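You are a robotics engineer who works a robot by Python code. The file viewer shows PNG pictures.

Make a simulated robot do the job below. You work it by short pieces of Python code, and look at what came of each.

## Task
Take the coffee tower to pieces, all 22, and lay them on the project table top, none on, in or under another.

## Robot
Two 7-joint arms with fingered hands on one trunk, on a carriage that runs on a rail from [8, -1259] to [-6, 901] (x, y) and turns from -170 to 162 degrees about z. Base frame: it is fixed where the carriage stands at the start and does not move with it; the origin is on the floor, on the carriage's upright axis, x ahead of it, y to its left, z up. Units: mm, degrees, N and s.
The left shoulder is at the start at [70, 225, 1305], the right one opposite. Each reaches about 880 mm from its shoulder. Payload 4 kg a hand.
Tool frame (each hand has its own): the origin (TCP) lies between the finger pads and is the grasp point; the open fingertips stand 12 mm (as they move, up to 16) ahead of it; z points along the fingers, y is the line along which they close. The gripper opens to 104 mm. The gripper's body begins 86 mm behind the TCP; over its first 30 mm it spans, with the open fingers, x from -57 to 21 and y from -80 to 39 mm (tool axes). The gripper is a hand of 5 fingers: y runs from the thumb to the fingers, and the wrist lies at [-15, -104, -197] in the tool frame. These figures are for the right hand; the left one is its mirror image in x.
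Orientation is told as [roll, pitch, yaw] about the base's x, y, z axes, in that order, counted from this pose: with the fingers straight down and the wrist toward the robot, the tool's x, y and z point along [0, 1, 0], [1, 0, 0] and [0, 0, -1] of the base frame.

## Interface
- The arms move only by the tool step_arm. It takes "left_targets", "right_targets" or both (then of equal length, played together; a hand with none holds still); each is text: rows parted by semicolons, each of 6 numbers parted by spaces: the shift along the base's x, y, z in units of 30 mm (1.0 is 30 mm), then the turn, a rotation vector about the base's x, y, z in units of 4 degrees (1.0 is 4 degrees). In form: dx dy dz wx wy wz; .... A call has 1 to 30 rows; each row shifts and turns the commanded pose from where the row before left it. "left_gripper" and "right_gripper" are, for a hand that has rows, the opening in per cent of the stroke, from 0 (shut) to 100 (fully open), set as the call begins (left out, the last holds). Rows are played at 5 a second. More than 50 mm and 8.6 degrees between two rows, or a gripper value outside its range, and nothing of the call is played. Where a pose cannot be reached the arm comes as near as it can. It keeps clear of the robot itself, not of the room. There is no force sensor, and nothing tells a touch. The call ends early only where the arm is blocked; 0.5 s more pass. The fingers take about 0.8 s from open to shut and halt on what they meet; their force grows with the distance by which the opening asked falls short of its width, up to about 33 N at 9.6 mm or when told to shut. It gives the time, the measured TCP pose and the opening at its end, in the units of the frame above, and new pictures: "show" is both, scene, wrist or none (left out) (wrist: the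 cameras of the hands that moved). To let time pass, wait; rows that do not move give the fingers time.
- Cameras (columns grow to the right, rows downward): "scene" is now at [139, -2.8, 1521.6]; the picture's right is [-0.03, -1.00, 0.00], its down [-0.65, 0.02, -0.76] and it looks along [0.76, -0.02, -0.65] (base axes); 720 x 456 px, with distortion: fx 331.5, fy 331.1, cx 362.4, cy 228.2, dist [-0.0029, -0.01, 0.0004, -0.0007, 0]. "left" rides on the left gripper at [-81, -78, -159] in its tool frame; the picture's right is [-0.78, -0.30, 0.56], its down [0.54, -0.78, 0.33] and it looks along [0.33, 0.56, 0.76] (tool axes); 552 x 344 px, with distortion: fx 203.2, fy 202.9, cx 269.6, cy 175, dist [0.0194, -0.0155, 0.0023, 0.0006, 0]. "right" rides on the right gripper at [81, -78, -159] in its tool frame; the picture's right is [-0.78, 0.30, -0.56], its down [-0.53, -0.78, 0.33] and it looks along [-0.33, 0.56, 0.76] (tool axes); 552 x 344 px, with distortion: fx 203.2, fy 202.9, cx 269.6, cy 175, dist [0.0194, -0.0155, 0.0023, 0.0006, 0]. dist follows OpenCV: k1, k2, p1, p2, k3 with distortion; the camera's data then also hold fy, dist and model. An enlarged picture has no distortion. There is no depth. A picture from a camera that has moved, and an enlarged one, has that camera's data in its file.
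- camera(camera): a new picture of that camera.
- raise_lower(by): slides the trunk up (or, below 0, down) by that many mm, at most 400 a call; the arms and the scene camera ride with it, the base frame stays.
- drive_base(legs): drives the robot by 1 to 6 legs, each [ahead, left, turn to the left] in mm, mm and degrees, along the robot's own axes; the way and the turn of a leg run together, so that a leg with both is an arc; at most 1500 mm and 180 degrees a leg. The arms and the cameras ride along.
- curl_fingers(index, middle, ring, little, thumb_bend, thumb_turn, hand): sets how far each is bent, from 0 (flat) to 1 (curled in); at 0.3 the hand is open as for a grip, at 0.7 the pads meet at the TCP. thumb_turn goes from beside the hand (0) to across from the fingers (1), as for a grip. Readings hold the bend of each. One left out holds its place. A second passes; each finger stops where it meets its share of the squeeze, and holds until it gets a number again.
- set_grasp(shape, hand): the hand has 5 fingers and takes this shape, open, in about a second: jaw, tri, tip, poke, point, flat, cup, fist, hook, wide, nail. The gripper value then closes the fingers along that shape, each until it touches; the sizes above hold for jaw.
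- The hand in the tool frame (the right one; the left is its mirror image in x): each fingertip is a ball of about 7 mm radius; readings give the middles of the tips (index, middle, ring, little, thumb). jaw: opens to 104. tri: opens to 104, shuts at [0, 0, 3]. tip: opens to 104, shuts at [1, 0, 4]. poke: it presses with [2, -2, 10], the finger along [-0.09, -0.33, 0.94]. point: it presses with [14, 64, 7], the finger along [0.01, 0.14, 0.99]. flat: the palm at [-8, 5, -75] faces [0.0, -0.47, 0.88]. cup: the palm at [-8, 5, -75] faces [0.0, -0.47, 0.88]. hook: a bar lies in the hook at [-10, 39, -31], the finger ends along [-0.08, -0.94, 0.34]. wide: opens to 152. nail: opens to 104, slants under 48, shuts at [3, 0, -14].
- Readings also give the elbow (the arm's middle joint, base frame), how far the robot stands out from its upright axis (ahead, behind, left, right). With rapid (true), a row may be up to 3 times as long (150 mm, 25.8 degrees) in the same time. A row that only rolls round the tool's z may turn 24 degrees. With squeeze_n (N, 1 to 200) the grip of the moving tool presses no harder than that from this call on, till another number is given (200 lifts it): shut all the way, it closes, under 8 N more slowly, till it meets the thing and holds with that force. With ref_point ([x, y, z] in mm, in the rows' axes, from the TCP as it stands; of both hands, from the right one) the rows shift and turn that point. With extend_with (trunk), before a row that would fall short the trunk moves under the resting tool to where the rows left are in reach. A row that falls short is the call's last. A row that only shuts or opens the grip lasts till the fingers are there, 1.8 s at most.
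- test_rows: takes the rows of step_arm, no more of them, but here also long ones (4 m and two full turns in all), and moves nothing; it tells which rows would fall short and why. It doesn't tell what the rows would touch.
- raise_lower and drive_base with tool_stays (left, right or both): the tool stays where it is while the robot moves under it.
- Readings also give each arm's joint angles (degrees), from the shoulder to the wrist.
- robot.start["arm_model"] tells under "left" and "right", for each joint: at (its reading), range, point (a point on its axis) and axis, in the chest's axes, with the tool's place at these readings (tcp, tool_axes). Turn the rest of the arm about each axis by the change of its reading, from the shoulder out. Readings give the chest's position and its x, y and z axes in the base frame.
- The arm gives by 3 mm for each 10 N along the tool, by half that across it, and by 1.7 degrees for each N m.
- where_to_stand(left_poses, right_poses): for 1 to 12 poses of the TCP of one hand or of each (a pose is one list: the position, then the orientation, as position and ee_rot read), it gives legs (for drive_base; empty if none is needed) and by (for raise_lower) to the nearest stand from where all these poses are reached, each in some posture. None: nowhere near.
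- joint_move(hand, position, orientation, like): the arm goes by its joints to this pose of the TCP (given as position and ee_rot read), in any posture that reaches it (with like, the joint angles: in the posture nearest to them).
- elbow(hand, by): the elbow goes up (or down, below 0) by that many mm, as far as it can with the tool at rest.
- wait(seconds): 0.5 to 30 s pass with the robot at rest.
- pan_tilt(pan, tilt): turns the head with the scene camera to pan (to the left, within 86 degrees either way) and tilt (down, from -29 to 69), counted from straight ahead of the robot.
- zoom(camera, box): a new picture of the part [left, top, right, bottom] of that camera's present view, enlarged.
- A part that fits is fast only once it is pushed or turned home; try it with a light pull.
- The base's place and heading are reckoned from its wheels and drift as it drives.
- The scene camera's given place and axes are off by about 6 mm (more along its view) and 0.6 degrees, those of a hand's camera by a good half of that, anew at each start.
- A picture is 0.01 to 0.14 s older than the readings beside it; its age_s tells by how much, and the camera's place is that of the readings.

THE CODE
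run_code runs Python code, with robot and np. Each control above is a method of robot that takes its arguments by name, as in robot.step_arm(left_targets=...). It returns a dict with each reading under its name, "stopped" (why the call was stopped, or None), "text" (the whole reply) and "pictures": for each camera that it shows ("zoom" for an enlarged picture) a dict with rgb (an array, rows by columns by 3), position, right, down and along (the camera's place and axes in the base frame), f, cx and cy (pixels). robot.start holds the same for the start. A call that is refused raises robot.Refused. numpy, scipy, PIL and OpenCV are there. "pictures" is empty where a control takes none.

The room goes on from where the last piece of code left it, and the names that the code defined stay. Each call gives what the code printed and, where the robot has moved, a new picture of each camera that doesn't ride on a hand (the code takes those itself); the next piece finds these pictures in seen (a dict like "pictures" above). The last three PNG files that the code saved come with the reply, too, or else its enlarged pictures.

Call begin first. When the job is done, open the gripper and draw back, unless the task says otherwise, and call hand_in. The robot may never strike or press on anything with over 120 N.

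Request:
begin()

```text
The code runs in /workdir/runs/start0.
time_s: 0.0
left_position: [526.2, 59.1, 1243.2]
left_ee_rot: [0.0, -0.1, 0.0]
left_finger_gap: 103.5
left_shape: jaw
left_bend: [0.3, 0.3, 0.3, 0.3, 0.3, 0.97]
left_fingertips: [[-6.4, 57.6, 2.8], [11.0, 59.3, 3.8], [27.9, 59.8, -0.7], [42.8, 56.6, -18.7], [-0.1, -59.3, 1.8]]
left_joint angles: [113.3, 31.4, -92.9, 111.1, 75.5, -85.0, 80.7]
left_elbow: [344.4, 387.8, 1421.1]
right_position: [495.6, -360.9, 1241.1]
right_ee_rot: [-0.1, 0.0, -0.1]
right_finger_gap: 103.7
right_shape: jaw
right_bend: [0.3, 0.3, 0.3, 0.3, 0.3, 0.97]
right_fingertips: [[6.7, 57.9, 2.8], [-11.7, 58.8, 4.4], [-27.9, 59.1, 0.0], [-43.1, 56.8, -19.0], [-0.7, -59.1, 1.5]]
right_joint angles: [-6.8, 117.0, 15.4, 117.2, 94.5, -53.7, 39.7]
right_elbow: [108.5, -527.3, 1459.1]
trunk travel left (down, up): [-800.0, 140.0]
robot x, y, heading: [-1.7, -1.2, -0.0]
stands out: [604.0, 228.0, 1121.0, 1480.0]
chest position: [-0.9, 0.1, 1303.1]
chest axes: [[1.0, 0.0, 0.0], [0.0, 1.0, 0.0], [0.0, 0.0, 1.0]]
head pan, tilt: [-1.8, 40.6]
at 0 s; pictures: scene
```

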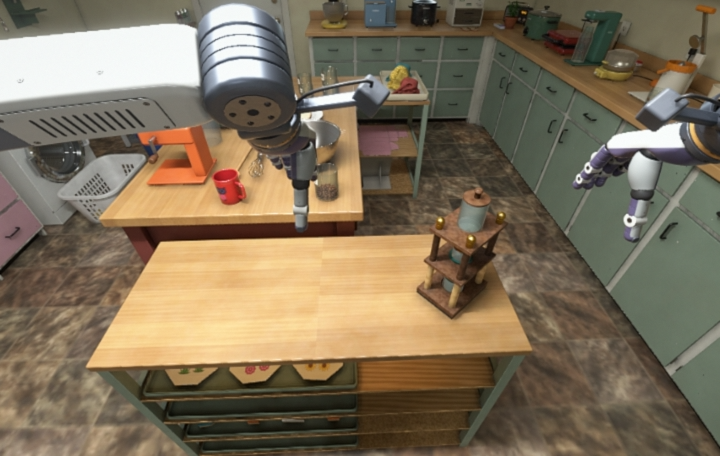

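```python
r=robot.zoom(camera="scene", box=[390,170,540,330])
print(r['text'])
print(robot.start.keys())
print(robot.start['arm_model'])
p=r['pictures']['zoom']
print({k:v for k,v in p.items() if k!='rgb'}, p['rgb'].shape)
p=robot.start['pictures']['scene']
print({k:v for k,v in p.items() if k!='rgb'}, p['rgb'].shape)
```

```text
2.84 times; it has an f, cx and cy of its own
dict_keys(['stopped', 'text', 'time_s', 'left_position', 'left_ee_rot', 'left_finger_gap', 'left_shape', 'left_bend', 'left_fingertips', 'left_joint angles', 'left_elbow', 'right_position', 'right_ee_rot', 'right_finger_gap', 'right_shape', 'right_bend', 'right_fingertips', 'right_joint angles', 'right_elbow', 'trunk travel left (down, up)', 'robot x, y, heading', 'stands out', 'chest position', 'chest axes', 'head pan, tilt', 'pictures', 'arm_model'])
{'left': {'at': [113.34, 31.39, -92.9, 111.08, 75.46, -85.0, 80.7], 'range': [[-66.0, 170.0], [-23.0, 147.0], [-147.0, 147.0], [2.0, 144.0], [-164.0, 164.0], [-115.0, 115.0], [-172.0, 172.0]], 'point': [[70.0, 155.0, 0.0], [70.0, 225.0, 0.0], [149.9, 278.1, 34.5], [346.4, 385.0, 118.2], [383.3, 288.0, 128.5], [423.0, 74.1, 134.4], [456.1, 74.1, 90.5]], 'axis': [[0.0, -1.0, 0.0], [-0.3962, 0.0, 0.9181], [-0.7838, -0.5208, -0.3383], [0.3716, 0.0432, -0.9274], [-0.1825, 0.9828, -0.0274], [-0.7879, -0.1628, -0.5939], [-0.6019, -0.0008, 0.7986]], 'slides': [False, False, False, False, False, False, False], 'tcp': [527.5, 59.2, -62.8], 'tool_axes': [[-0.0014, 1.0, 0.0], [1.0, 0.0014, 0.0], [0.0, 0.0, -1.0]]}, 'right': {'at': [-6.81, 116.96, 15.37, 117.2, 94.54, -53.71, 39.66], 'range': [[-66.0, 170.0], [-23.0, 147.0], [-147.0, 147.0], [2.0, 144.0], [-164.0, 164.0], [-115.0, 115.0], [-172.0, 172.0]], 'point': [[70.0, -155.0, 0.0], [70.0, -225.0, 0.0], [75.4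, -315.9, 45.9], [107.9, -525.7, 155.5], [205.1, -487.8, 154.5], [390.5, -375.8, 133.0], [423.6, -375.8, 89.0]], 'axis': [[0.0, -1.0, 0.0], [-0.9929, 0.0, 0.1186], [0.0538, -0.8913, 0.4502], [-0.1613, 0.4372, 0.8848], [0.8519, 0.5143, -0.0988], [0.5094, -0.7701, 0.384], [0.602, 0.0001, -0.7985]], 'slides': [False, False, False, False, False, False, False], 'tcp': [495.0, -360.8, -64.3], 'tool_axes': [[0.0002, 1.0, 0.0003], [1.0, -0.0002, 0.0002], [0.0002, 0.0003, -1.0]]}}
{'position': array([ 139. ,   -2.8, 1521.6]), 'right': array([-0.0318, -0.9995,  0.    ]), 'down': array([-0.6507,  0.0207, -0.7591]), 'along': array([ 0.7587, -0.0242, -0.651 ]), 'f': 941.9, 'cx': 67.5, 'cy': 166.0, 'age_s': 0.052} (456, 720, 3)
{'position': array([ 139. ,   -2.8, 1521.6]), 'right': array([-0.0318, -0.9995,  0.    ]), 'down': array([-0.6507,  0.0207, -0.7591]), 'along': array([ 0.7587, -0.0242, -0.651 ]), 'f': 331.5, 'cx': 362.4, 'cy': 228.2, 'fy': 331.1, 'dist': array([-0.0029, -0.01  ,  0.0004, -0.0007,  0.    ]), 'model': 'radial', 'age_s': 0.052} (456, 720, 3)
at 0 s; pictures: 002_zoom.png
```

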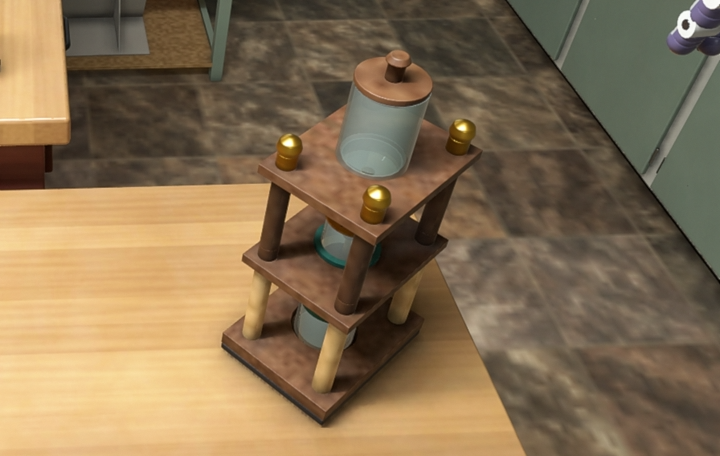

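```python
from PIL import Image
import cv2
def save(p,name,scale=1):
    im=Image.fromarray(p['rgb'].astype(np.uint8))
    if scale!=1: im=im.resize((int(im.width*scale),int(im.height*scale)),Image.LANCZOS)
    im.save(name)
r=robot.zoom(camera="scene", box=[420,180,520,250]); save(r['pictures']['zoom'],'a.png',1.5)
r=robot.zoom(camera="scene", box=[410,230,510,325]); save(r['pictures']['zoom'],'b.png',1.5)
r=robot.camera(camera="right"); save(r['pictures']['right'],'c.png',2)
```

```text
at 0 s; pictures: a.png, b.png, c.png
```

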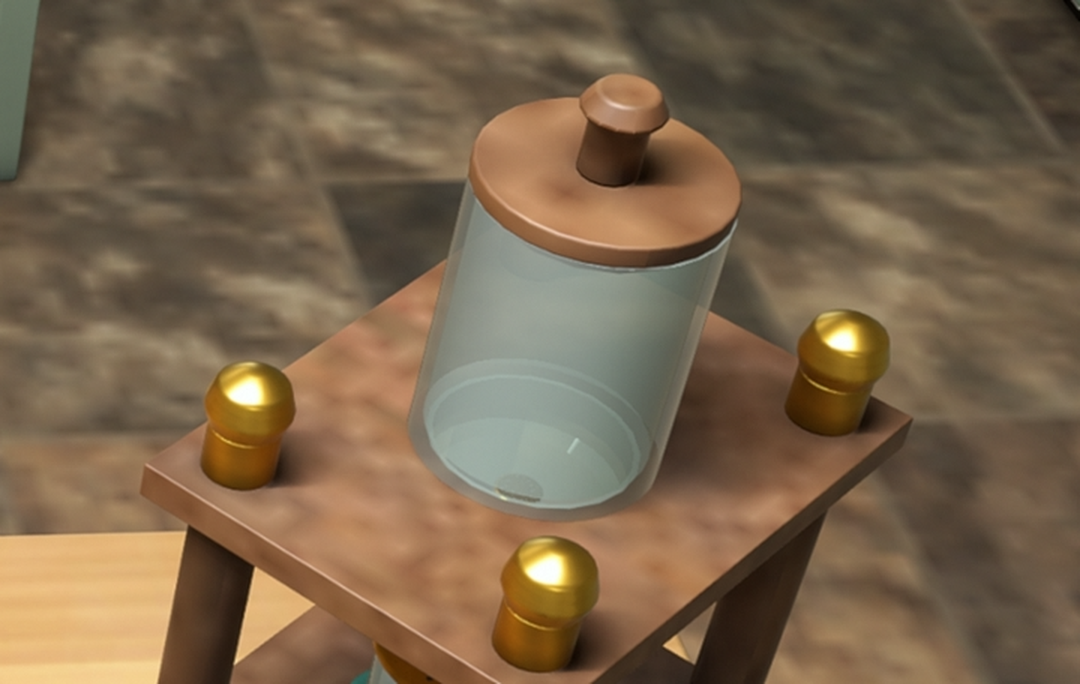

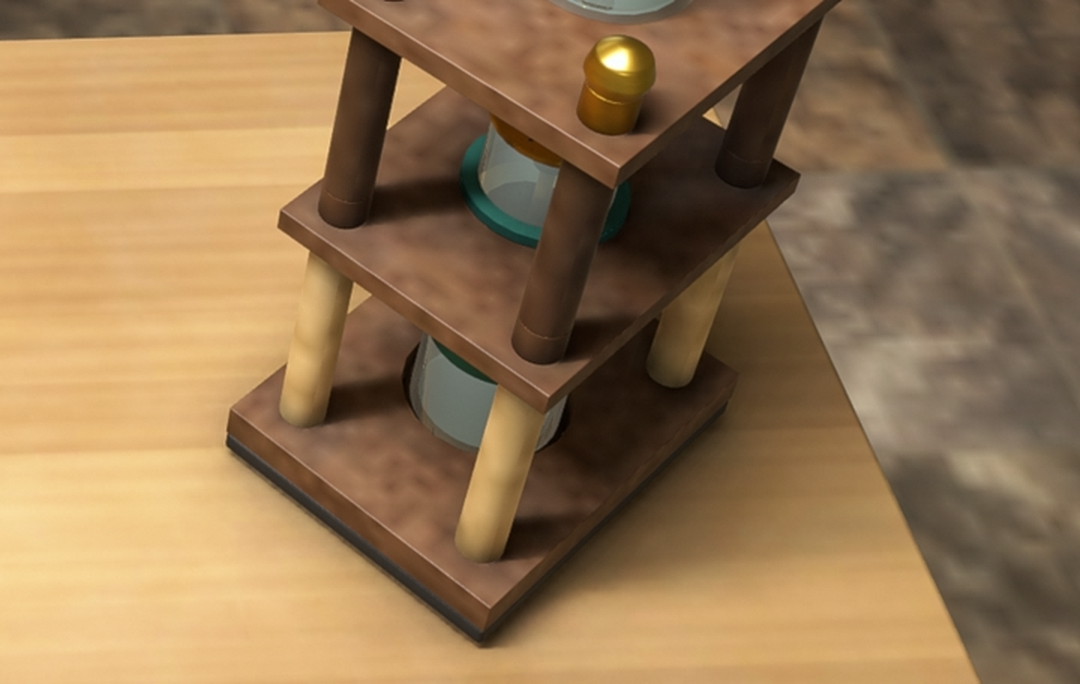

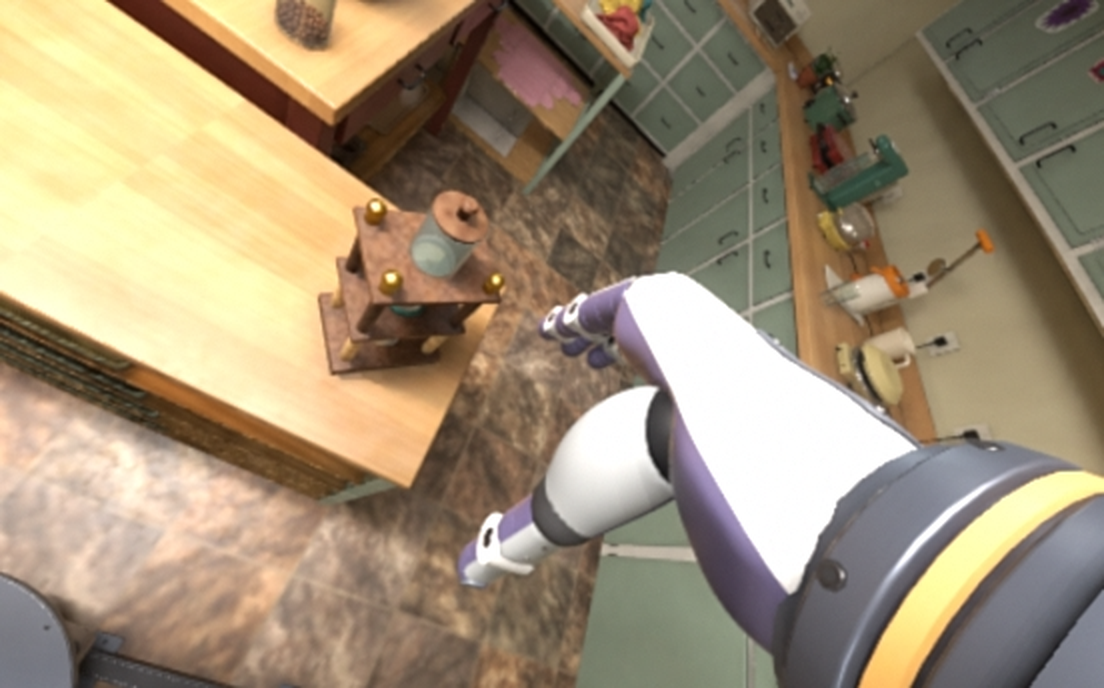

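```python
from scipy.spatial.transform import Rotation as Rot
np.set_printoptions(precision=1,suppress=True,linewidth=160)
def Kd(p):
    K=np.array([[p['f'],0,p['cx']],[0,p.get('fy',p['f']),p['cy']],[0,0,1.]])
    d=np.array(p.get('dist',np.zeros(5)),float)
    return K,d
def Rc(p):
    M=np.array([p['right'],p['down'],p['along']],float)
    U,S,V=np.linalg.svd(M); return U@V
def ray(p,u,v):
    K,d=Kd(p)
    x=cv2.undistortPoints(np.array([[[u,v]]],float),K,d)[0,0]
    w=Rc(p).T@np.array([x[0],x[1],1.]); return np.array(p['position'],float),w/np.linalg.norm(w)
def proj(p,X):
    K,d=Kd(p); X=np.atleast_2d(np.array(X,float))
    Y=(X-np.array(p['position']))@Rc(p).T
    uv,_=cv2.projectPoints(Y,np.zeros(3),np.zeros(3),K,d)
    return uv.reshape(-1,2)
def onz(p,u,v,z):
    o,w=ray(p,u,v); return o+w*(z-o[2])/w[2]
def tri(*obs):
    A=np.zeros((3,3));b=np.zeros(3);rs=[]
    for p,u,v in obs:
        o,w=ray(p,u,v);M=np.eye(3)-np.outer(w,w);A+=M;b+=M@o;rs.append((o,M))
    X=np.linalg.solve(A,b)
    return X,np.array([np.linalg.norm(M@(X-o)) for o,M in rs])
S0=robot.start['pictures']['scene']
Z0=robot.zoom(camera="scene", box=[390,170,540,330])['pictures']['zoom']
R0=robot.camera(camera="right")['pictures']['right']
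print('knob',tri((Z0,398,58),(R0,467/2,208/2)))
print('finL',tri((Z0,289,146),(R0,375/2,209/2)))
print('finF',tri((Z0,376,197),(R0,391/2,281/2)))
print('finR',tri((Z0,462,131),(R0,495/2,282/2)))
print('base corner',tri((Z0,323,423),(R0,333/2,375/2)))
print('table corner',tri((S0,532,349),(R0,410/2,484/2)))
```

```text
knob (array([ 734.4, -281.5, 1104.6]), array([7.8, 7.8]))
finL (array([ 727.4, -206.7, 1025.8]), array([6.4, 6.4]))
finF (array([ 660.9, -260.8, 1028.5]), array([6.9, 6.9]))
finR (array([ 741.2, -355.9, 1027.6]), array([6.4, 6.4]))
base corner (array([ 635.3, -260.9,  768.6]), array([6.9, 6.9]))
table corner (array([ 544.7, -436.1,  768.7]), array([4.9, 4.9]))
at 0 s; pictures: 006_zoom.png
```

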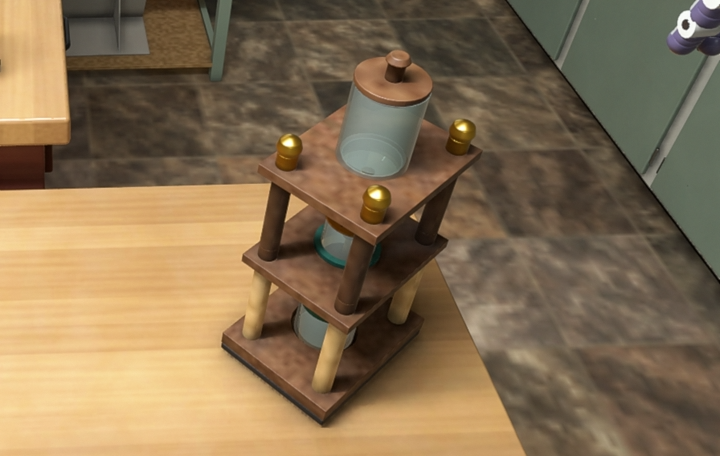

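```python
R00=np.array([[0,1,0],[1,0,0],[0,0,-1.]]).T
def e2R(e): return Rot.from_euler('xyz',e,degrees=True).as_matrix()@R00
def R2e(R): return Rot.from_matrix(R@R00.T).as_euler('xyz',degrees=True)
ST=dict(robot.start)
def upd(r):
    for k,v in r.items():
        if k not in('pictures','text'): ST[k]=v
    if r.get('stopped'): print('STOPPED:',r['stopped'])
    return r
def pose(h): return np.array(ST[h+'_position'],float),e2R(ST[h+'_ee_rot'])
def mkrows(p0,R0_,p1,R1,step=30,rstep=7):
    d=np.array(p1,float)-p0; w=Rot.from_matrix(R1@R0_.T).as_rotvec(degrees=True)
    n=max(1,int(np.ceil(max(np.linalg.norm(d)/step,np.linalg.norm(w)/rstep)-1e-6)))
    return [np.r_[d/n/30,w/n/4]]*n
def txt(rows): return '; '.join(' '.join('%.4f'%x for x in r) for r in rows)
def play(h,rows,grip=None,**kw):
    r=None
    for i in range(0,len(rows),30):
        a={h+'_targets':txt(rows[i:i+30])}
        if grip is not None and i==0: a[h+'_gripper']=grip
        r=upd(robot.step_arm(**a,**kw))
        if r.get('stopped'): break
    return r
def move(h,p=None,e=None,step=30,rstep=7,grip=None,**kw):
    p0,R0_=pose(h)
    p1=p0 if p is None else np.array(p,float)
    R1=R0_ if e is None else (np.array(e) if np.shape(e)==(3,3) else e2R(e))
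    return play(h,mkrows(p0,R0_,p1,R1,step,rstep),grip,**kw)
def test(h,wps):
    p0,R0_=pose(h);rows=[]
    for p,e in wps:
        R1=np.array(e) if np.shape(e)==(3,3) else e2R(e)
        rows+=mkrows(p0,R0_,p,R1,1e4,170);p0=np.array(p,float);R0_=R1
    r=robot.test_rows(**{h+'_targets':txt(rows)}); return r['text']
def stat(h):
    print(h,ST[h+'_position'],ST[h+'_ee_rot'],'gap',ST[h+'_finger_gap'],'q',ST[h+'_joint angles'],'elb',ST[h+'_elbow'],'chest',ST['chest position'],'t',ST['time_s'])
print(test('left',[([450,450,1240],[0,0,0])]))
r=move('left',[450,450,1240],[0,0,0]); print(r['text'])
```

```text
every row is in reach
left fingertips at the last pose, as now bent (base frame): [[509.0, 444.0, 1236.0], [510.0, 461.0, 1235.0], [511.0, 478.0, 1239.0], [508.0, 493.0, 1258.0], [392.0, 450.0, 1237.0]]
time_s: 3.4
left_position: [451.0, 449.9, 1240.3]
left_ee_rot: [-0.1, -0.1, 0.0]
left_finger_gap: 103.5
left_shape: jaw
left_bend: [0.3, 0.3, 0.3, 0.3, 0.3, 0.97]
left_fingertips: [[-6.4, 57.6, 2.8], [11.0, 59.3, 3.8], [27.9, 59.8, -0.7], [42.8, 56.6, -18.7], [-0.1, -59.3, 1.8]]
left_joint angles: [113.4, 92.8, -87.7, 114.6, 85.9, -79.5, 22.3]
left_elbow: [71.6, 566.3, 1306.2]
right_position: [495.6, -360.6, 1241.3]
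right_ee_rot: [-0.1, 0.0, -0.1]
right_finger_gap: 103.7
right_shape: jaw
right_bend: [0.3, 0.3, 0.3, 0.3, 0.3, 0.97]
right_fingertips: [[6.7, 57.9, 2.8], [-11.7, 58.8, 4.4], [-27.9, 59.1, 0.0], [-43.1, 56.8, -19.0], [-0.7, -59.1, 1.5]]
right_joint angles: [-6.7, 117.0, 15.5, 117.1, 94.8, -53.9, 39.5]
right_elbow: [106.8, -525.3, 1460.1]
left joints allow a turn about the tool's z of: [140.0, -140.0]
trunk travel left (down, up): [-800.0, 140.0]
robot x, y, heading: [-1.7, -1.2, -0.0]
stands out: [571.0, 228.0, 1121.0, 1480.0]
chest position: [0.2, 0.7, 1304.7]
chest axes: [[1.0, 0.0, 0.0], [0.0, 1.0, -0.0002], [0.0, 0.0002, 1.0]]
head pan, tilt: [-1.8, 40.6]
at 3 s; pictures: scene
```

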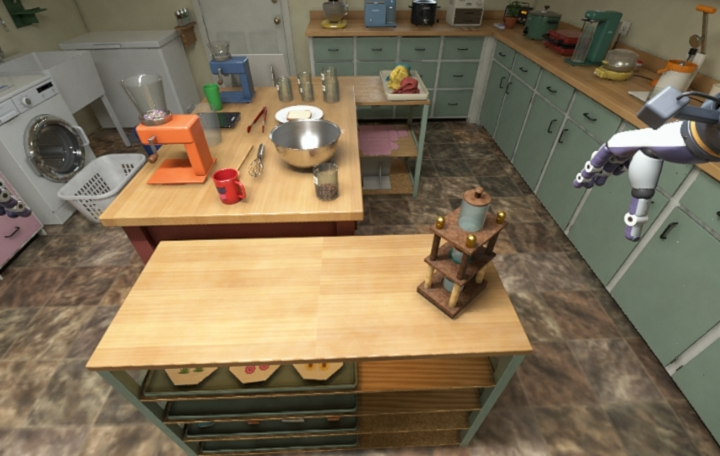

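```python
CAL=[]
def snap(cam='scene'):
    r=robot.camera(camera=cam); p=r['pictures'][cam]; p['cam']=cam; p['st']=dict(ST); return p
def zoom(cam,box):
    r=robot.zoom(camera=cam,box=[int(round(x)) for x in box]); p=r['pictures']['zoom']; p['cam']=cam; p['st']=dict(ST); return p
print(test('right',[([420,-480,1240],[0,0,0])]))
move('right',[420,-480,1240],[0,0,0]); move('left',[420,450,1240],[0,0,0]); stat('right')
CAL.append(snap())
for pt in [(-25,40),(20,45),(-20,20),(0,30)]:
    upd(robot.pan_tilt(pan=pt[0],tilt=pt[1])); upd(robot.wait(seconds=0.5)); CAL.append(snap())
upd(robot.raise_lower(by=-330)); stat('right')
for pt in [(0,30),(20,25),(-25,10),(-25,25)]:
    upd(robot.pan_tilt(pan=pt[0],tilt=pt[1])); upd(robot.wait(seconds=0.5)); CAL.append(snap())
p=CAL[-1]
print(proj(p,[[734,-281,1110],[734,-281,760]]))
```

```text
every row is in reach
right fingertips at the last pose, as now bent (base frame): [[477.0, -474.0, 1236.0], [478.0, -491.0, 1235.0], [478.0, -508.0, 1239.0], [477.0, -523.0, 1258.0], [360.0, -480.0, 1237.0]]
right [421.4, -478.8, 1238.1] [-0.1, 0.0, -0.1] gap 103.5 q [42.2, 112.9, -31.8, 115.2, 102.2, -57.7, 14.1] elb [0.3, -543.0, 1407.0] chest [-0.3, 0.0, 1304.1] t 5.9
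right [421.3, -479.9, 908.7] [-0.1, 0.0, -0.1] gap 103.5 q [42.0, 113.1, -32.0, 115.3, 102.2, -57.4, 14.1] elb [-1.3, -539.6, 1080.2] chest [-0.1, 0.6, 976.3] t 18.2
[[344.6 137.6]
 [348.  290.4]]
at 25 s; pictures: scene
```

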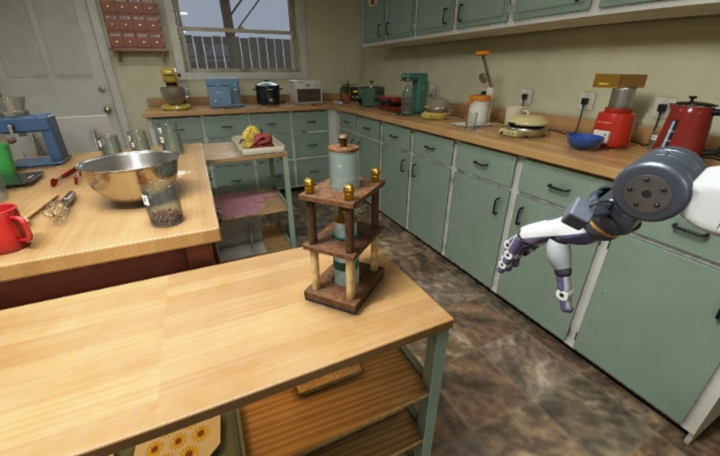

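```python
Z1=zoom('scene',[290,125,400,225]); save(Z1,'a.png',1.6)
Z2=zoom('scene',[290,220,400,320]); save(Z2,'b.png',1.6)
Z3=zoom('scene',[290,185,400,261]); save(Z3,'c.png',1.6)
```

```text
at 25 s; pictures: a.png, b.png, c.png
```

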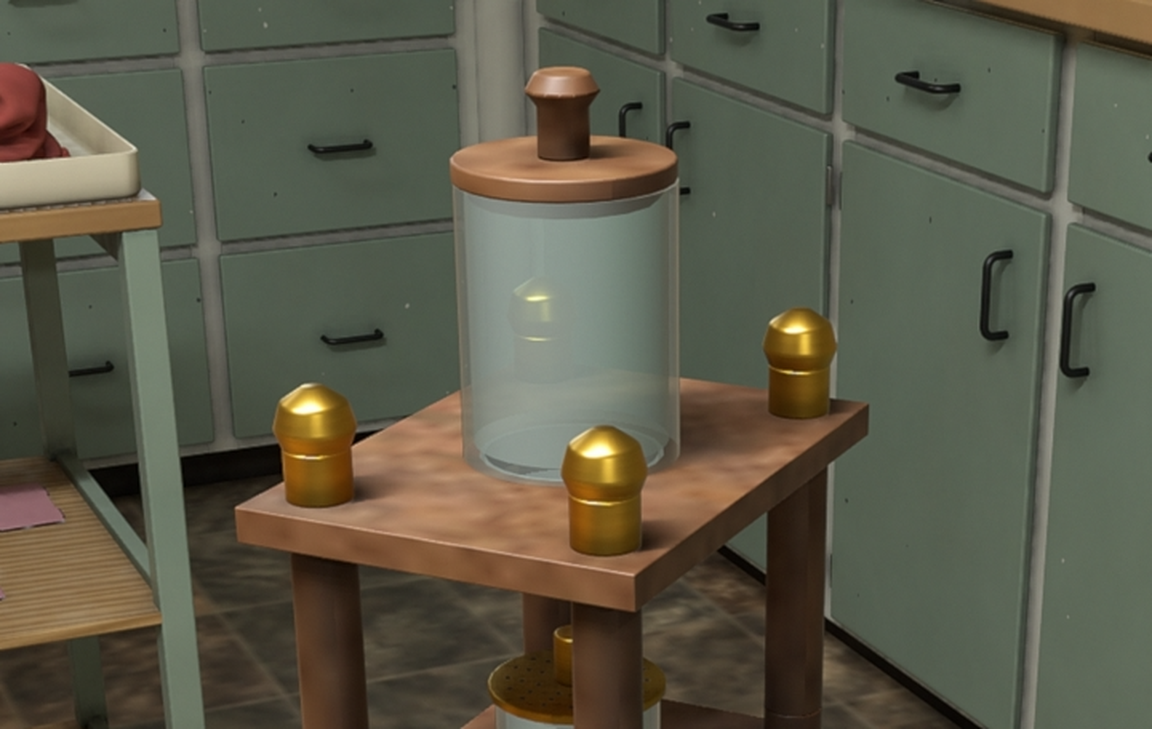

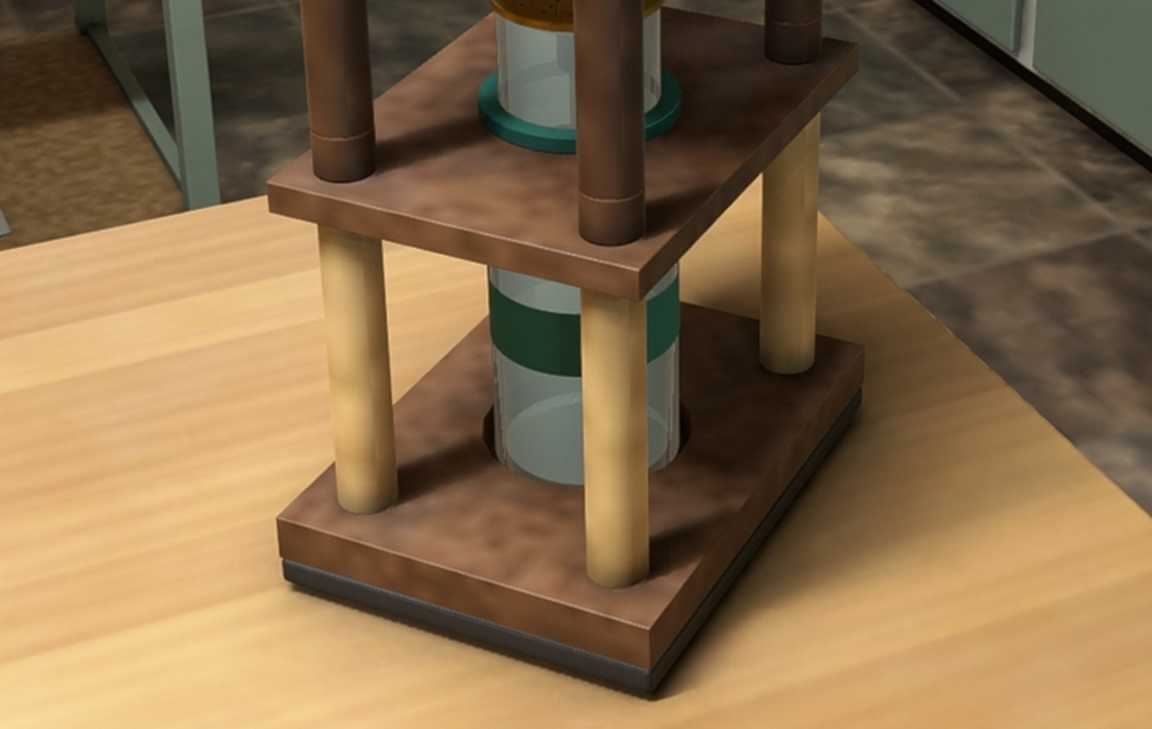

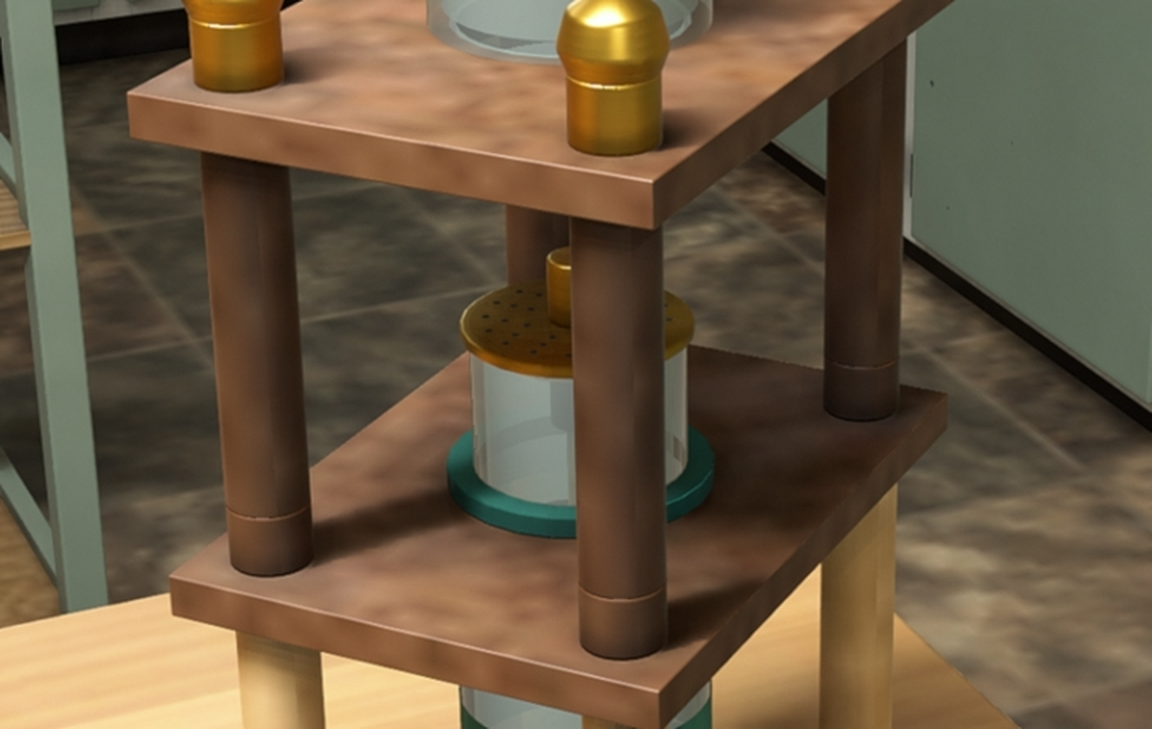

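```python
move('right',[400,-480,1060],[0,0,0]); move('left',[400,450,1060],[0,0,0])
upd(robot.raise_lower(by=-250)); stat('right')
for pt in [(0,10),(-25,15),(-25,0)]:
    upd(robot.pan_tilt(pan=pt[0],tilt=pt[1])); upd(robot.wait(seconds=0.5)); CAL.append(snap())
p=CAL[-1]
uv=proj(p,[[734,-281,1110],[734,-281,1000],[734,-281,890],[734,-281,760]]);print(uv)
def zat(X,half=60,cam='scene',p=None):
    p=p or snap(cam); u,v=proj(p,X)[0]
    H,W=p['rgb'].shape[:2]; hv=half*H/W
    u=min(max(u,half),W-half); v=min(max(v,hv),H-hv)
    return zoom(cam,[u-half,v-hv,u+half,v+hv])
Z4=zat([734,-281,1060]);save(Z4,'a.png',1.6)
Z5=zat([734,-281,950]);save(Z5,'b.png',1.6)
Z6=zat([734,-281,835]);save(Z6,'c.png',1.6)
```

```text
right [398.6, -479.8, 810.8] [-0.1, 0.0, -0.1] gap 103.5 q [31.0, 117.1, -1.8, 101.2, 115.4, -77.5, 9.4] elb [6.1, -529.2, 868.4] chest [0.1, -0.5, 726.2] t 32.2
[[345.2 177. ]
 [345.2 233.6]
 [345.2 290.3]
 [345.2 357.2]]
at 38 s; pictures: scene, a.png, b.png, c.png
```

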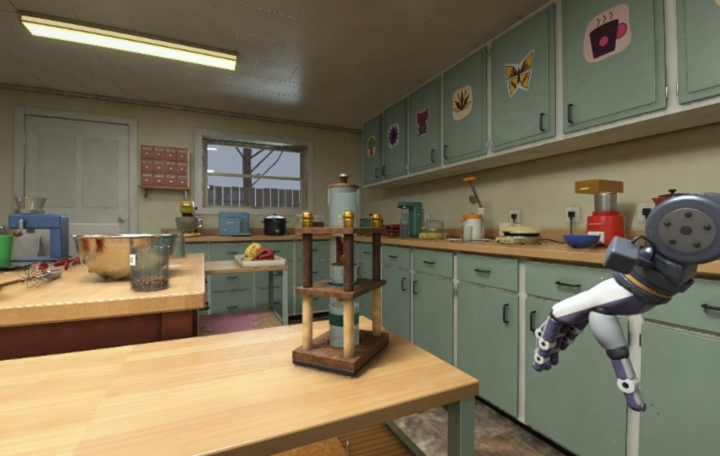

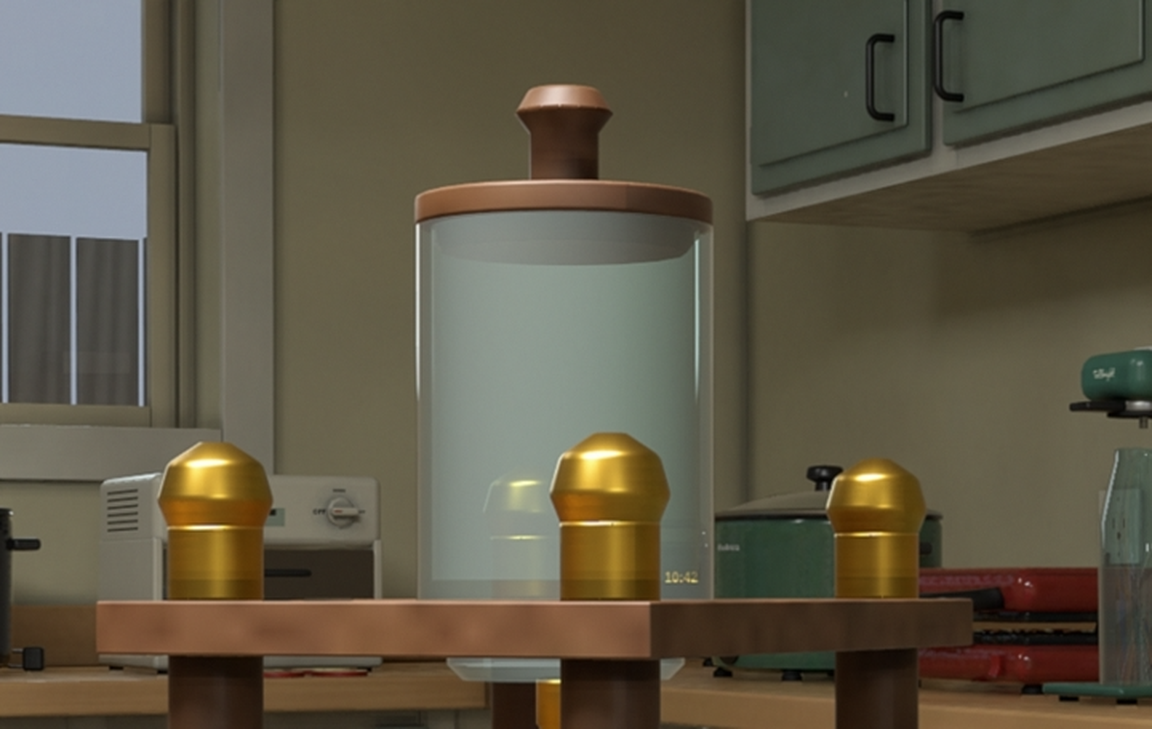

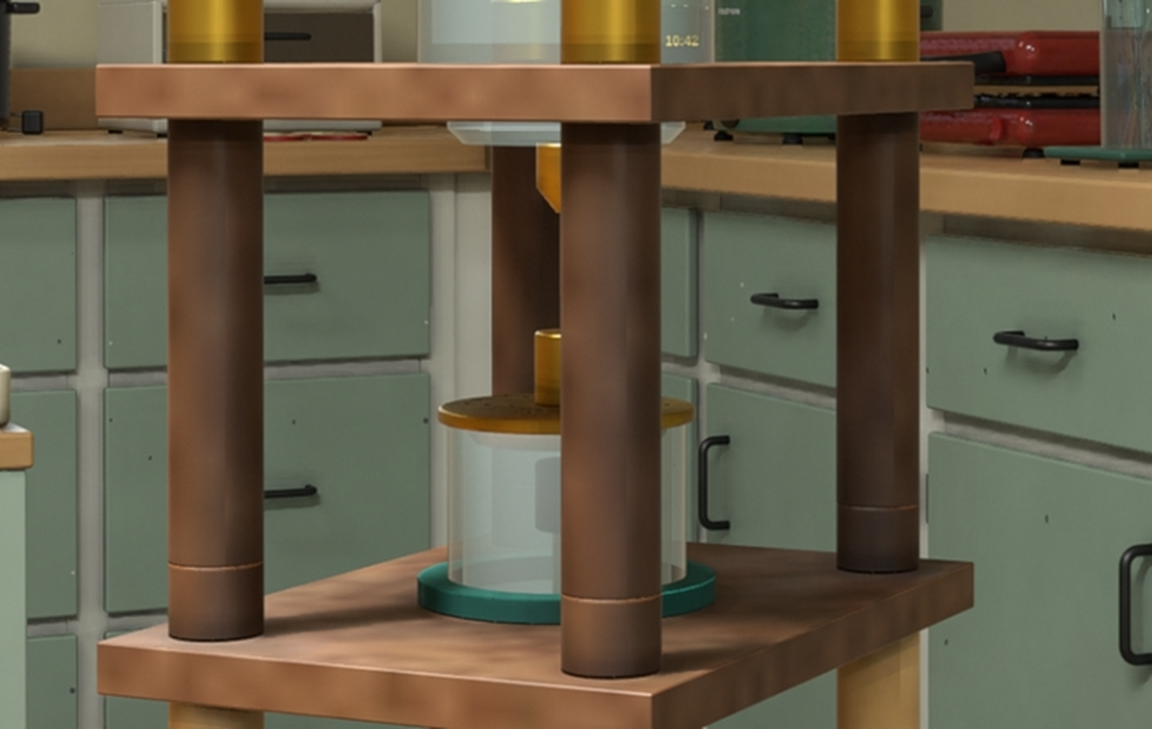

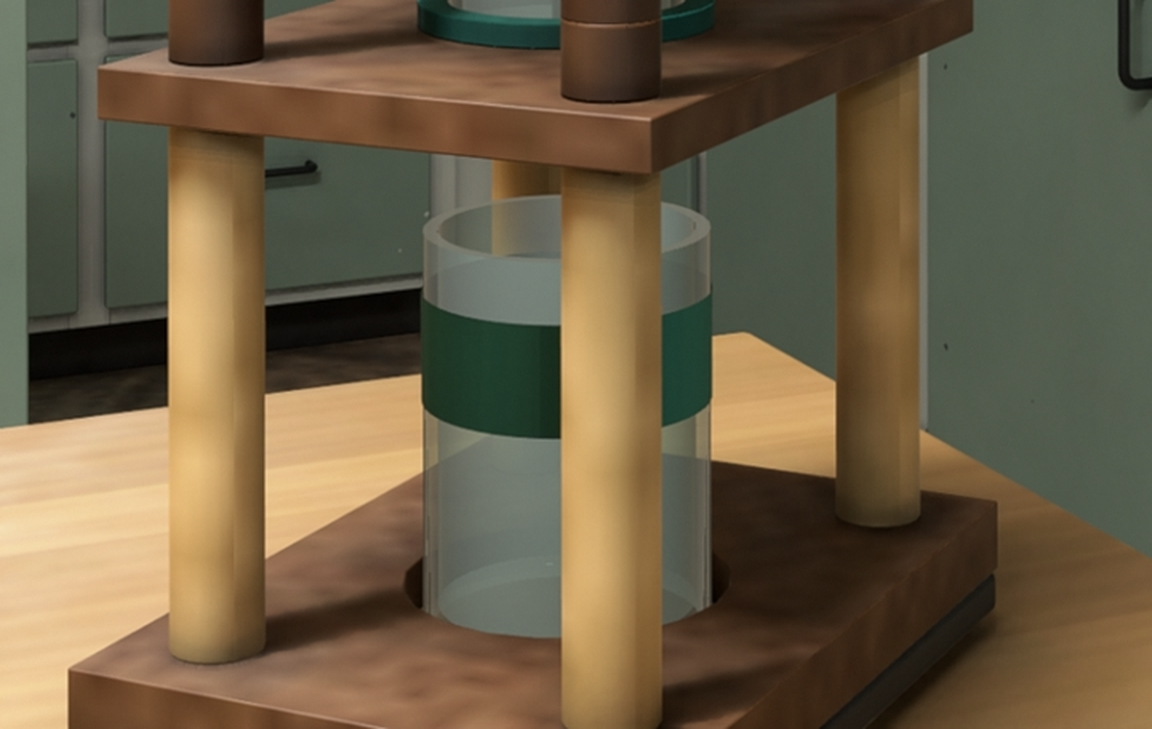

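```python
from scipy.optimize import least_squares
sift=cv2.SIFT_create(nfeatures=3000,contrastThreshold=0.02)
def feats(p):
    if 'kp' not in p:
        g=cv2.cvtColor(p['rgb'].astype(np.uint8),cv2.COLOR_RGB2GRAY)
        kp,des=sift.detectAndCompute(g,None)
        uv=np.array([k.pt for k in kp])-0.25
        K,d=Kd(p)
        p['kp']=uv;p['des']=des;p['xn']=cv2.undistortPoints(uv.reshape(-1,1,2),K,d).reshape(-1,2)
    return p
bf=cv2.BFMatcher()
def match(a,b,ratio=0.7):
    feats(a);feats(b)
    m=bf.knnMatch(a['des'],b['des'],k=2)
    return np.array([(x.queryIdx,x.trainIdx) for x,y in m if x.distance<ratio*y.distance]).reshape(-1,2)
for p in CAL: print(p['position'],p['st']['head pan, tilt'],p['st']['chest position'],p['st']['robot x, y, heading'])
PAIRS=[]
for i in range(len(CAL)):
    for j in range(i+1,len(CAL)):
        m=match(CAL[i],CAL[j])
        if len(m)>15: PAIRS.append((i,j,m))
print([(i,j,len(m)) for i,j,m in PAIRS])
def corr(p,x):
    R=Rc(p); Rn=Rot.from_rotvec(x[:3],degrees=True).as_matrix()@R
    return np.array(p['position'])+R.T@x[3:6],Rn
def pres(a,b,m,xa,xb):
    oa,Ra=corr(a,xa);ob,Rb=corr(b,xb)
    wa=np.c_[a['xn'][m[:,0]],np.ones(len(m))]@Ra;wb=np.c_[b['xn'][m[:,1]],np.ones(len(m))]@Rb
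    wa/=np.linalg.norm(wa,axis=1)[:,None];wb/=np.linalg.norm(wb,axis=1)[:,None]
    t=ob-oa;t/=np.linalg.norm(t)
    na=np.cross(t,wa);nb=np.cross(t,wb)
    return np.sum(na*wb,1)/np.sqrt(np.sum(na**2,1)+np.sum(nb**2,1))*331
def f(x):
    return np.concatenate([pres(CAL[i],CAL[j],m,x,x) for i,j,m in PAIRS]+[x[3:]/6*0.3])
s=least_squares(f,np.zeros(6),loss='cauchy',f_scale=0.4,x_scale=[1,1,1,10,10,10])
print(s.x.round(3).tolist(),np.median(np.abs(f(np.zeros(6)))),np.median(np.abs(f(s.x))))
```

```text
[ 139.2   -3.  1521.6] [-1.8, 40.6] [-0.3, 0.0, 1304.1] [-1.7, -1.2, -0.0]
[ 131.2  -37.7 1522.5] [-24.9, 40.0] [-0.4, 0.1, 1304.1] [-1.7, -1.2, -0.0]
[ 130.3   29.3 1515. ] [20.0, 44.9] [-0.5, 0.1, 1304.1] [-1.7, -1.2, -0.0]
[ 142.6  -33.8 1555.8] [-20.1, 20.0] [-0.5, 0.1, 1304.1] [-1.7, -1.2, -0.0]
[ 145.5   -0.1 1538.9] [-0.1, 29.9] [-0.5, 0.1, 1304.1] [-1.7, -1.2, -0.0]
[ 145.5   -0.1 1210.6] [-0.1, 29.9] [-0.0, 0.6, 976.4] [-1.7, -1.2, -0.0]
[ 141.6   33.2 1218.9] [19.9, 25.0] [-0.0, 0.6, 976.4] [-1.7, -1.2, -0.0]
[ 139.5  -41.6 1244.8] [-24.9, 9.9] [-0.0, 0.6, 976.4] [-1.7, -1.2, -0.0]
[ 138.3  -41.1 1219. ] [-24.9, 25.0] [-0.0, 0.6, 976.4] [-1.7, -1.2, -0.0]
[148.7  -0.2 993.9] [-0.1, 10.1] [0.0, -0.5, 726.1] [-1.7, -1.2, -0.0]
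[139.8 -41.7 985.6] [-24.9, 14.9] [0.0, -0.5, 726.1] [-1.7, -1.2, -0.0]
[ 136.9  -40.4 1011. ] [-24.9, 0.0] [0.0, -0.5, 726.1] [-1.7, -1.2, -0.0]
[(0, 1, 737), (0, 2, 781), (0, 3, 575), (0, 4, 1127), (0, 5, 222), (0, 6, 184), (0, 7, 143), (0, 8, 229), (0, 9, 37), (0, 10, 114), (0, 11, 45), (1, 2, 321), (1, 3, 657), (1, 4, 554), (1, 5, 112), (1, 6, 42), (1, 7, 160), (1, 8, 291), (1, 9, 21), (1, 10, 116), (1, 11, 64), (2, 3, 273), (2, 4, 623), (2, 5, 104), (2, 6, 290), (2, 7, 69), (2, 8, 57), (2, 9, 23), (2, 10, 31), (2, 11, 31), (3, 4, 638), (3, 5, 84), (3, 6, 44), (3, 7, 283), (3, 8, 207), (3, 9, 53), (3, 10, 103), (3, 11, 89), (4, 5, 248), (4, 6, 186), (4, 7, 182), (4, 8, 171), (4, 9, 79), (4, 10, 94), (4, 11, 50), (5, 6, 440), (5, 7, 265), (5, 8, 390), (5, 9, 114), (5, 10, 113), (5, 11, 65), (6, 7, 165), (6, 8, 197), (6, 9, 97), (6, 10, 44), (6, 11, 59), (7, 8, 616), (7, 9, 90), (7, 10, 143), (7, 11, 199), (8, 9, 72), (8, 10, 230), (8, 11, 137), (9, 10, 269), (9, 11, 246), (10, 11, 508)]
[0.286, -0.342, -0.064, 3.067, 4.694, 3.423] 0.3037538150127199 0.1292446828069194
at 38 s; pictures: none, as the robot has not moved
```

```python
XC={'scene':s.x.copy(),'left':np.zeros(6),'right':np.zeros(6)}
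Z0['cam']='scene';S0['cam']='scene';R0['cam']='right'
def cpose(p): return corr(p,XC[p.get('cam','scene')])
def ray(p,u,v):
    K,d=Kd(p);o,R=cpose(p)
    x=cv2.undistortPoints(np.array([[[u,v]]],float),K,d)[0,0]
    w=R.T@np.array([x[0],x[1],1.]); return o,w/np.linalg.norm(w)
def proj(p,X):
    K,d=Kd(p); X=np.atleast_2d(np.array(X,float));o,R=cpose(p)
    uv,_=cv2.projectPoints((X-o)@R.T,np.zeros(3),np.zeros(3),K,d)
    return uv.reshape(-1,2)
def o(p,u,v,k=1.6): return (p,(u+0.5)/k-0.5,(v+0.5)/k-0.5)
T={}
T['tL']=tri(o(Z4,97,603),o(Z1,236,507),o(Z0,259,165,1))
T['tF']=tri(o(Z4,651,602),o(Z1,635,574),o(Z0,376,238,1))
T['tR']=tri(o(Z4,972,598),o(Z1,868,404),o(Z0,481,149,1))
T['tFb']=tri(o(Z4,651,660),o(Z1,635,612))
T['mL']=tri(o(Z5,97,643),o(Z2,267,183),o(Z0,243,254,1))
T['mF']=tri(o(Z5,651,694),o(Z2,640,270),o(Z0,347,324,1))
T['mR']=tri(o(Z5,973,563),o(Z2,858,43),o(Z0,447,239,1))
T['mFb']=tri(o(Z6,651,174),o(Z2,640,301))
T['bL']=tri(o(Z6,68,670),o(Z2,276,518),o(Z0,223,332,1))
T['bR']=tri(o(Z6,997,502),o(Z2,864,346),o(Z0,423,318,1))
T['bF']=tri(o(Z2,650,629),o(Z0,324,410,1))
T['bFb']=tri(o(Z2,651,698),o(Z0,323,423,1))
T['knob']=tri(o(Z4,564,86),o(Z1,562,73),o(Z0,398,56,1))
T['fL']=tri(o(Z4,215,442),o(Z1,314,385),o(Z0,289,139,1))
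T['fF']=tri(o(Z4,610,433),o(Z1,604,428),o(Z0,377,191,1))
T['fR']=tri(o(Z4,876,459),o(Z1,800,310),o(Z0,463,124,1))
for k,v in T.items(): print(k,*v)
```

```text
tL [ 725.  -188.4 1004. ] [0.3 0.4 0.3]
tF [ 636.9 -262.  1004.2] [0.3 0.4 0.4]
tR [ 738.4 -381.7 1003.9] [0.6 0.6 0.8]
tFb [ 638.3 -262.8  994.1] [0.1 0.1]
mL [ 726.  -188.6  895.9] [0.3 0.3 0.4]
mF [ 642.1 -263.8  894.6] [0.8 1.4 1.5]
mR [ 738.7 -381.9  895.5] [0.5 0.4 0.8]
mFb [ 638.  -262.7  886.4] [0.1 0.1]
bL [ 727.8 -183.2  783.4] [0.2 0.3 0.4]
bR [ 738.4 -387.7  783.1] [0.5 0.5 0.8]
bF [ 636.4 -263.2  780.5] [0.8 0.8]
bFb [ 643.6 -268.1  749.1] [0.7 0.7]
knob [ 730.1 -283.6 1106.8] [0.5 0.4 0.7]
fL [ 721.4 -209.4 1034.4] [0.5 1.2 1.2]
fF [ 657.3 -262.8 1034.3] [0.6 1.  1.1]
fR [ 736.1 -357.2 1034.1] [0.6 0.8 1. ]
at 38 s; pictures: none, as the robot has not moved
```

```python
upd(robot.raise_lower(by=400)); upd(robot.raise_lower(by=150)); stat('right')
upd(robot.pan_tilt(pan=85,tilt=45)); A=snap(); save(A,'a.png',1.3)
upd(robot.pan_tilt(pan=-85,tilt=45)); B=snap(); save(B,'b.png',1.3)
upd(robot.pan_tilt(pan=0,tilt=45))
for uv in [(532,349),(87,367),(160,241),(478,233)]: print(onz(S0,*uv,758))
```

```text
right [399.5, -479.7, 1361.2] [-0.1, 0.0, -0.1] gap 103.5 q [30.7, 117.4, -1.5, 101.0, 115.7, -77.4, 9.3] elb [6.0, -528.7, 1417.8] chest [1.2, -0.1, 1274.3] t 45.6
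[ 543.4 -442.1  758. ]
[533.9 627.4 758. ]
[970.1 636.9 758. ]
[ 974.  -437.5  758. ]
at 53 s; pictures: scene, a.png, b.png
```

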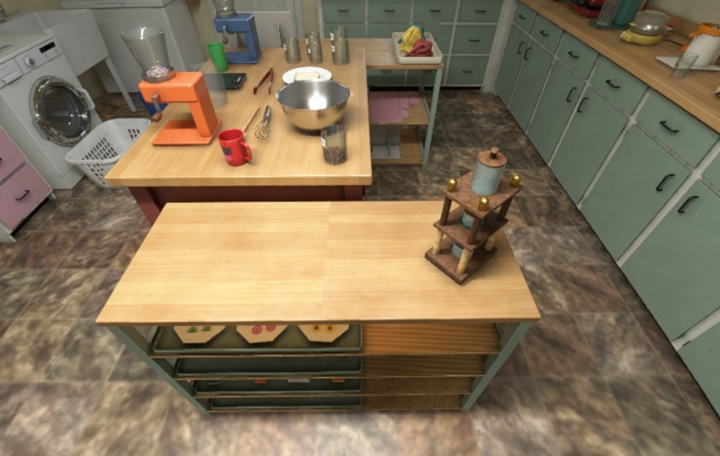

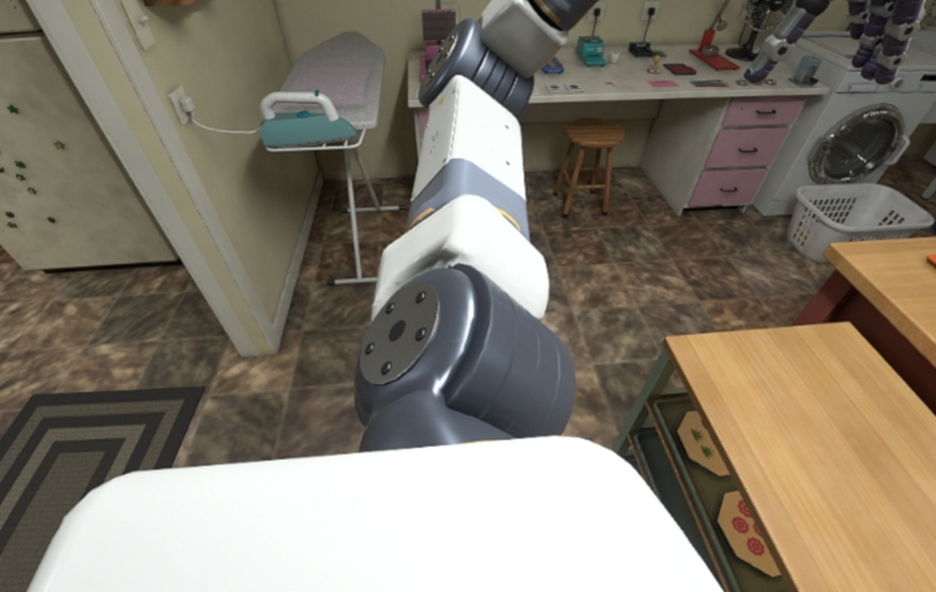

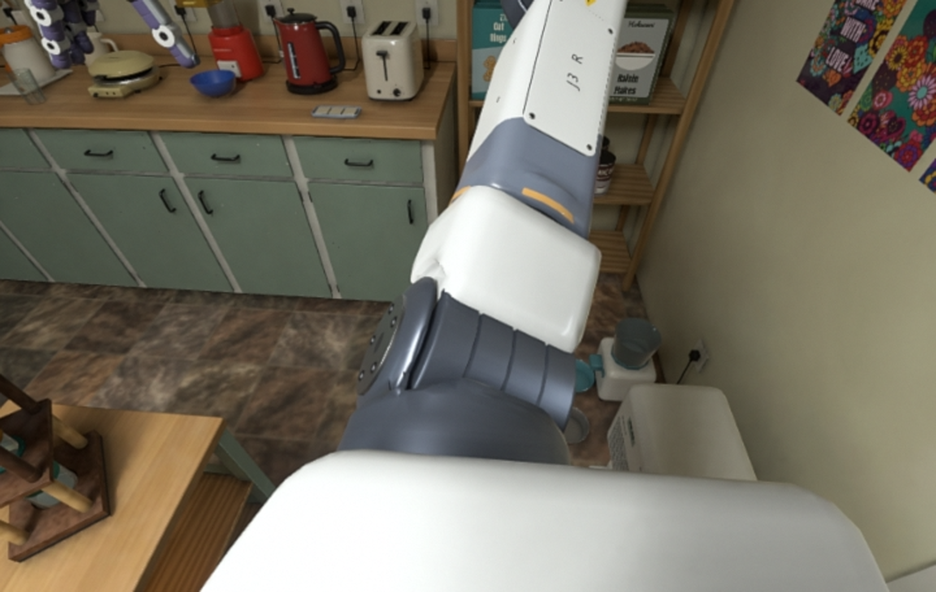

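```python
AM=robot.start['arm_model']
def fk(h,q):
    m=AM[h];R=np.eye(3);t=np.zeros(3);pts=[];axs=[]
    for i in range(7):
        a=np.array(m['axis'][i]);a=a/np.linalg.norm(a);p=np.array(m['point'][i])
        pts.append(R@p+t);axs.append(R@a)
        Ri=Rot.from_rotvec(a*np.radians(q[i]-m['at'][i])).as_matrix()
        t=R@(p-Ri@p)+t;R=R@Ri
    return R@np.array(m['tcp'])+t,R@np.array(m['tool_axes']).T,np.array(pts),np.array(axs)
def Rz(a): return Rot.from_euler('z',a,degrees=True).as_matrix()
def ik(h,p,R,chest,head,q0,iters=60):
    Rh=Rz(head);pc=Rh.T@(np.array(p,float)-chest);Rc_=Rh.T@R
    rg=np.array(AM[h]['range']);lo=rg[:,0]+4;hi=rg[:,1]-4
    q=np.clip(np.array(q0,float),lo,hi)
    for it in range(iters):
        P,Rr,pts,axs=fk(h,q)
        e=np.r_[pc-P,200*Rot.from_matrix(Rc_@Rr.T).as_rotvec()]
        if np.linalg.norm(e)<0.3: break
        J=np.r_[np.cross(axs,P-pts).T,200*axs.T]
        free=np.ones(7,bool)
        for k in range(3):
            Jf=J*free
            dq=np.degrees(Jf.T@np.linalg.solve(Jf@Jf.T+100*np.eye(6),e))
            bad=((q<=lo+1e-6)&(dq<0))|((q>=hi-1e-6)&(dq>0))
            if not bad.any(): break
            free&=~bad
        dq*=min(1,15/max(1e-9,np.abs(dq).max()))
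        q=np.clip(q+dq,lo,hi)
    return q,np.linalg.norm(e),(pts@Rh.T+chest)
print(fk('right',ST['right_joint angles'])[0]+ST['chest position'],ST['right_position'])
q0=np.array([42,90,-40,80,100,-60,14.])
for head in (0,20,40):
  for cz in (1150,1300):
    print('head',head,'cz',cz)
    for X in ([732,-285,1100],[732,-285,800],[620,100,780],[620,400,780],[800,250,780],[880,0,780]):
        ok=[y for y in range(-110,131,20) if ik('right',X,e2R([0,0,y]),np.array([0,0,cz]),head,q0)[1]<1]
        print('  ',X,ok)
```

```text
[ 399.8 -479.6 1361.1] [399.3, -479.7, 1361.5]
head 0 cz 1150
   [732, -285, 1100] [-70, -50, -30, -10, 10, 30, 50]
   [732, -285, 800] [-70, -50, -30, -10, 10, 30, 50]
   [620, 100, 780] [-30, -10, 10, 30, 50, 70, 90]
   [620, 400, 780] []
   [800, 250, 780] []
   [880, 0, 780] []
head 0 cz 1300
   [732, -285, 1100] [-90, -70, -50, -30, -10, 10, 30, 50, 70]
   [732, -285, 800] [-50, -30, -10, 10]
   [620, 100, 780] [-10, 10, 30, 50, 70]
   [620, 400, 780] []
   [800, 250, 780] []
   [880, 0, 780] []
head 20 cz 1150
   [732, -285, 1100] [-110, -90, -70, -50, -30, -10, 10, 30, 50, 70, 90]
   [732, -285, 800] [-110, -90, -70, -50, -30, -10, 10, 30, 50, 70, 90]
   [620, 100, 780] [-110, -90, -70, -50, -30, -10, 10, 30, 50, 70, 90, 110, 130]
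   [620, 400, 780] []
   [800, 250, 780] []
   [880, 0, 780] []
head 20 cz 1300
   [732, -285, 1100] [-110, -90, -70, -50, -30, -10, 10, 30, 50, 70, 90]
   [732, -285, 800] [-90, -70, -50, -30, -10, 10, 30, 50]
   [620, 100, 780] [-70, -50, -30, -10, 10, 30, 50, 70, 90, 110]
   [620, 400, 780] []
   [800, 250, 780] []
   [880, 0, 780] []
head 40 cz 1150
   [732, -285, 1100] [-90, -70, -50, -30, -10, 10, 30, 50, 70, 90]
   [732, -285, 800] [-110, -90, -70, -50, -30, -10, 10, 30, 50, 70, 90, 110]
   [620, 100, 780] [-70, -50, -30, -10, 10, 30, 50, 70, 90, 110, 130]
   [620, 400, 780] [-10, 10, 30, 50, 70, 90]
   [800, 250, 780] [-10, 10, 30, 50]
   [880, 0, 780] [-50, -30, -10, 10, 30, 50]
head 40 cz 1300
   [732, -285, 1100] [-110, -90, -70, -50, -30, -10, 10, 30, 50, 70, 90, 110, 130]
   [732, -285, 800] [-110, -90, -70, -50, -30, -10, 10, 30, 50, 70]
   [620, 100, 780] [-110, -90, -70, -50, -30, -10, 10, 30, 50, 70, 90, 110, 130]
   [620, 400, 780] [30, 50]
   [800, 250, 780] []
   [880, 0, 780] []
at 53 s; pictures: none, as the robot has not moved
```

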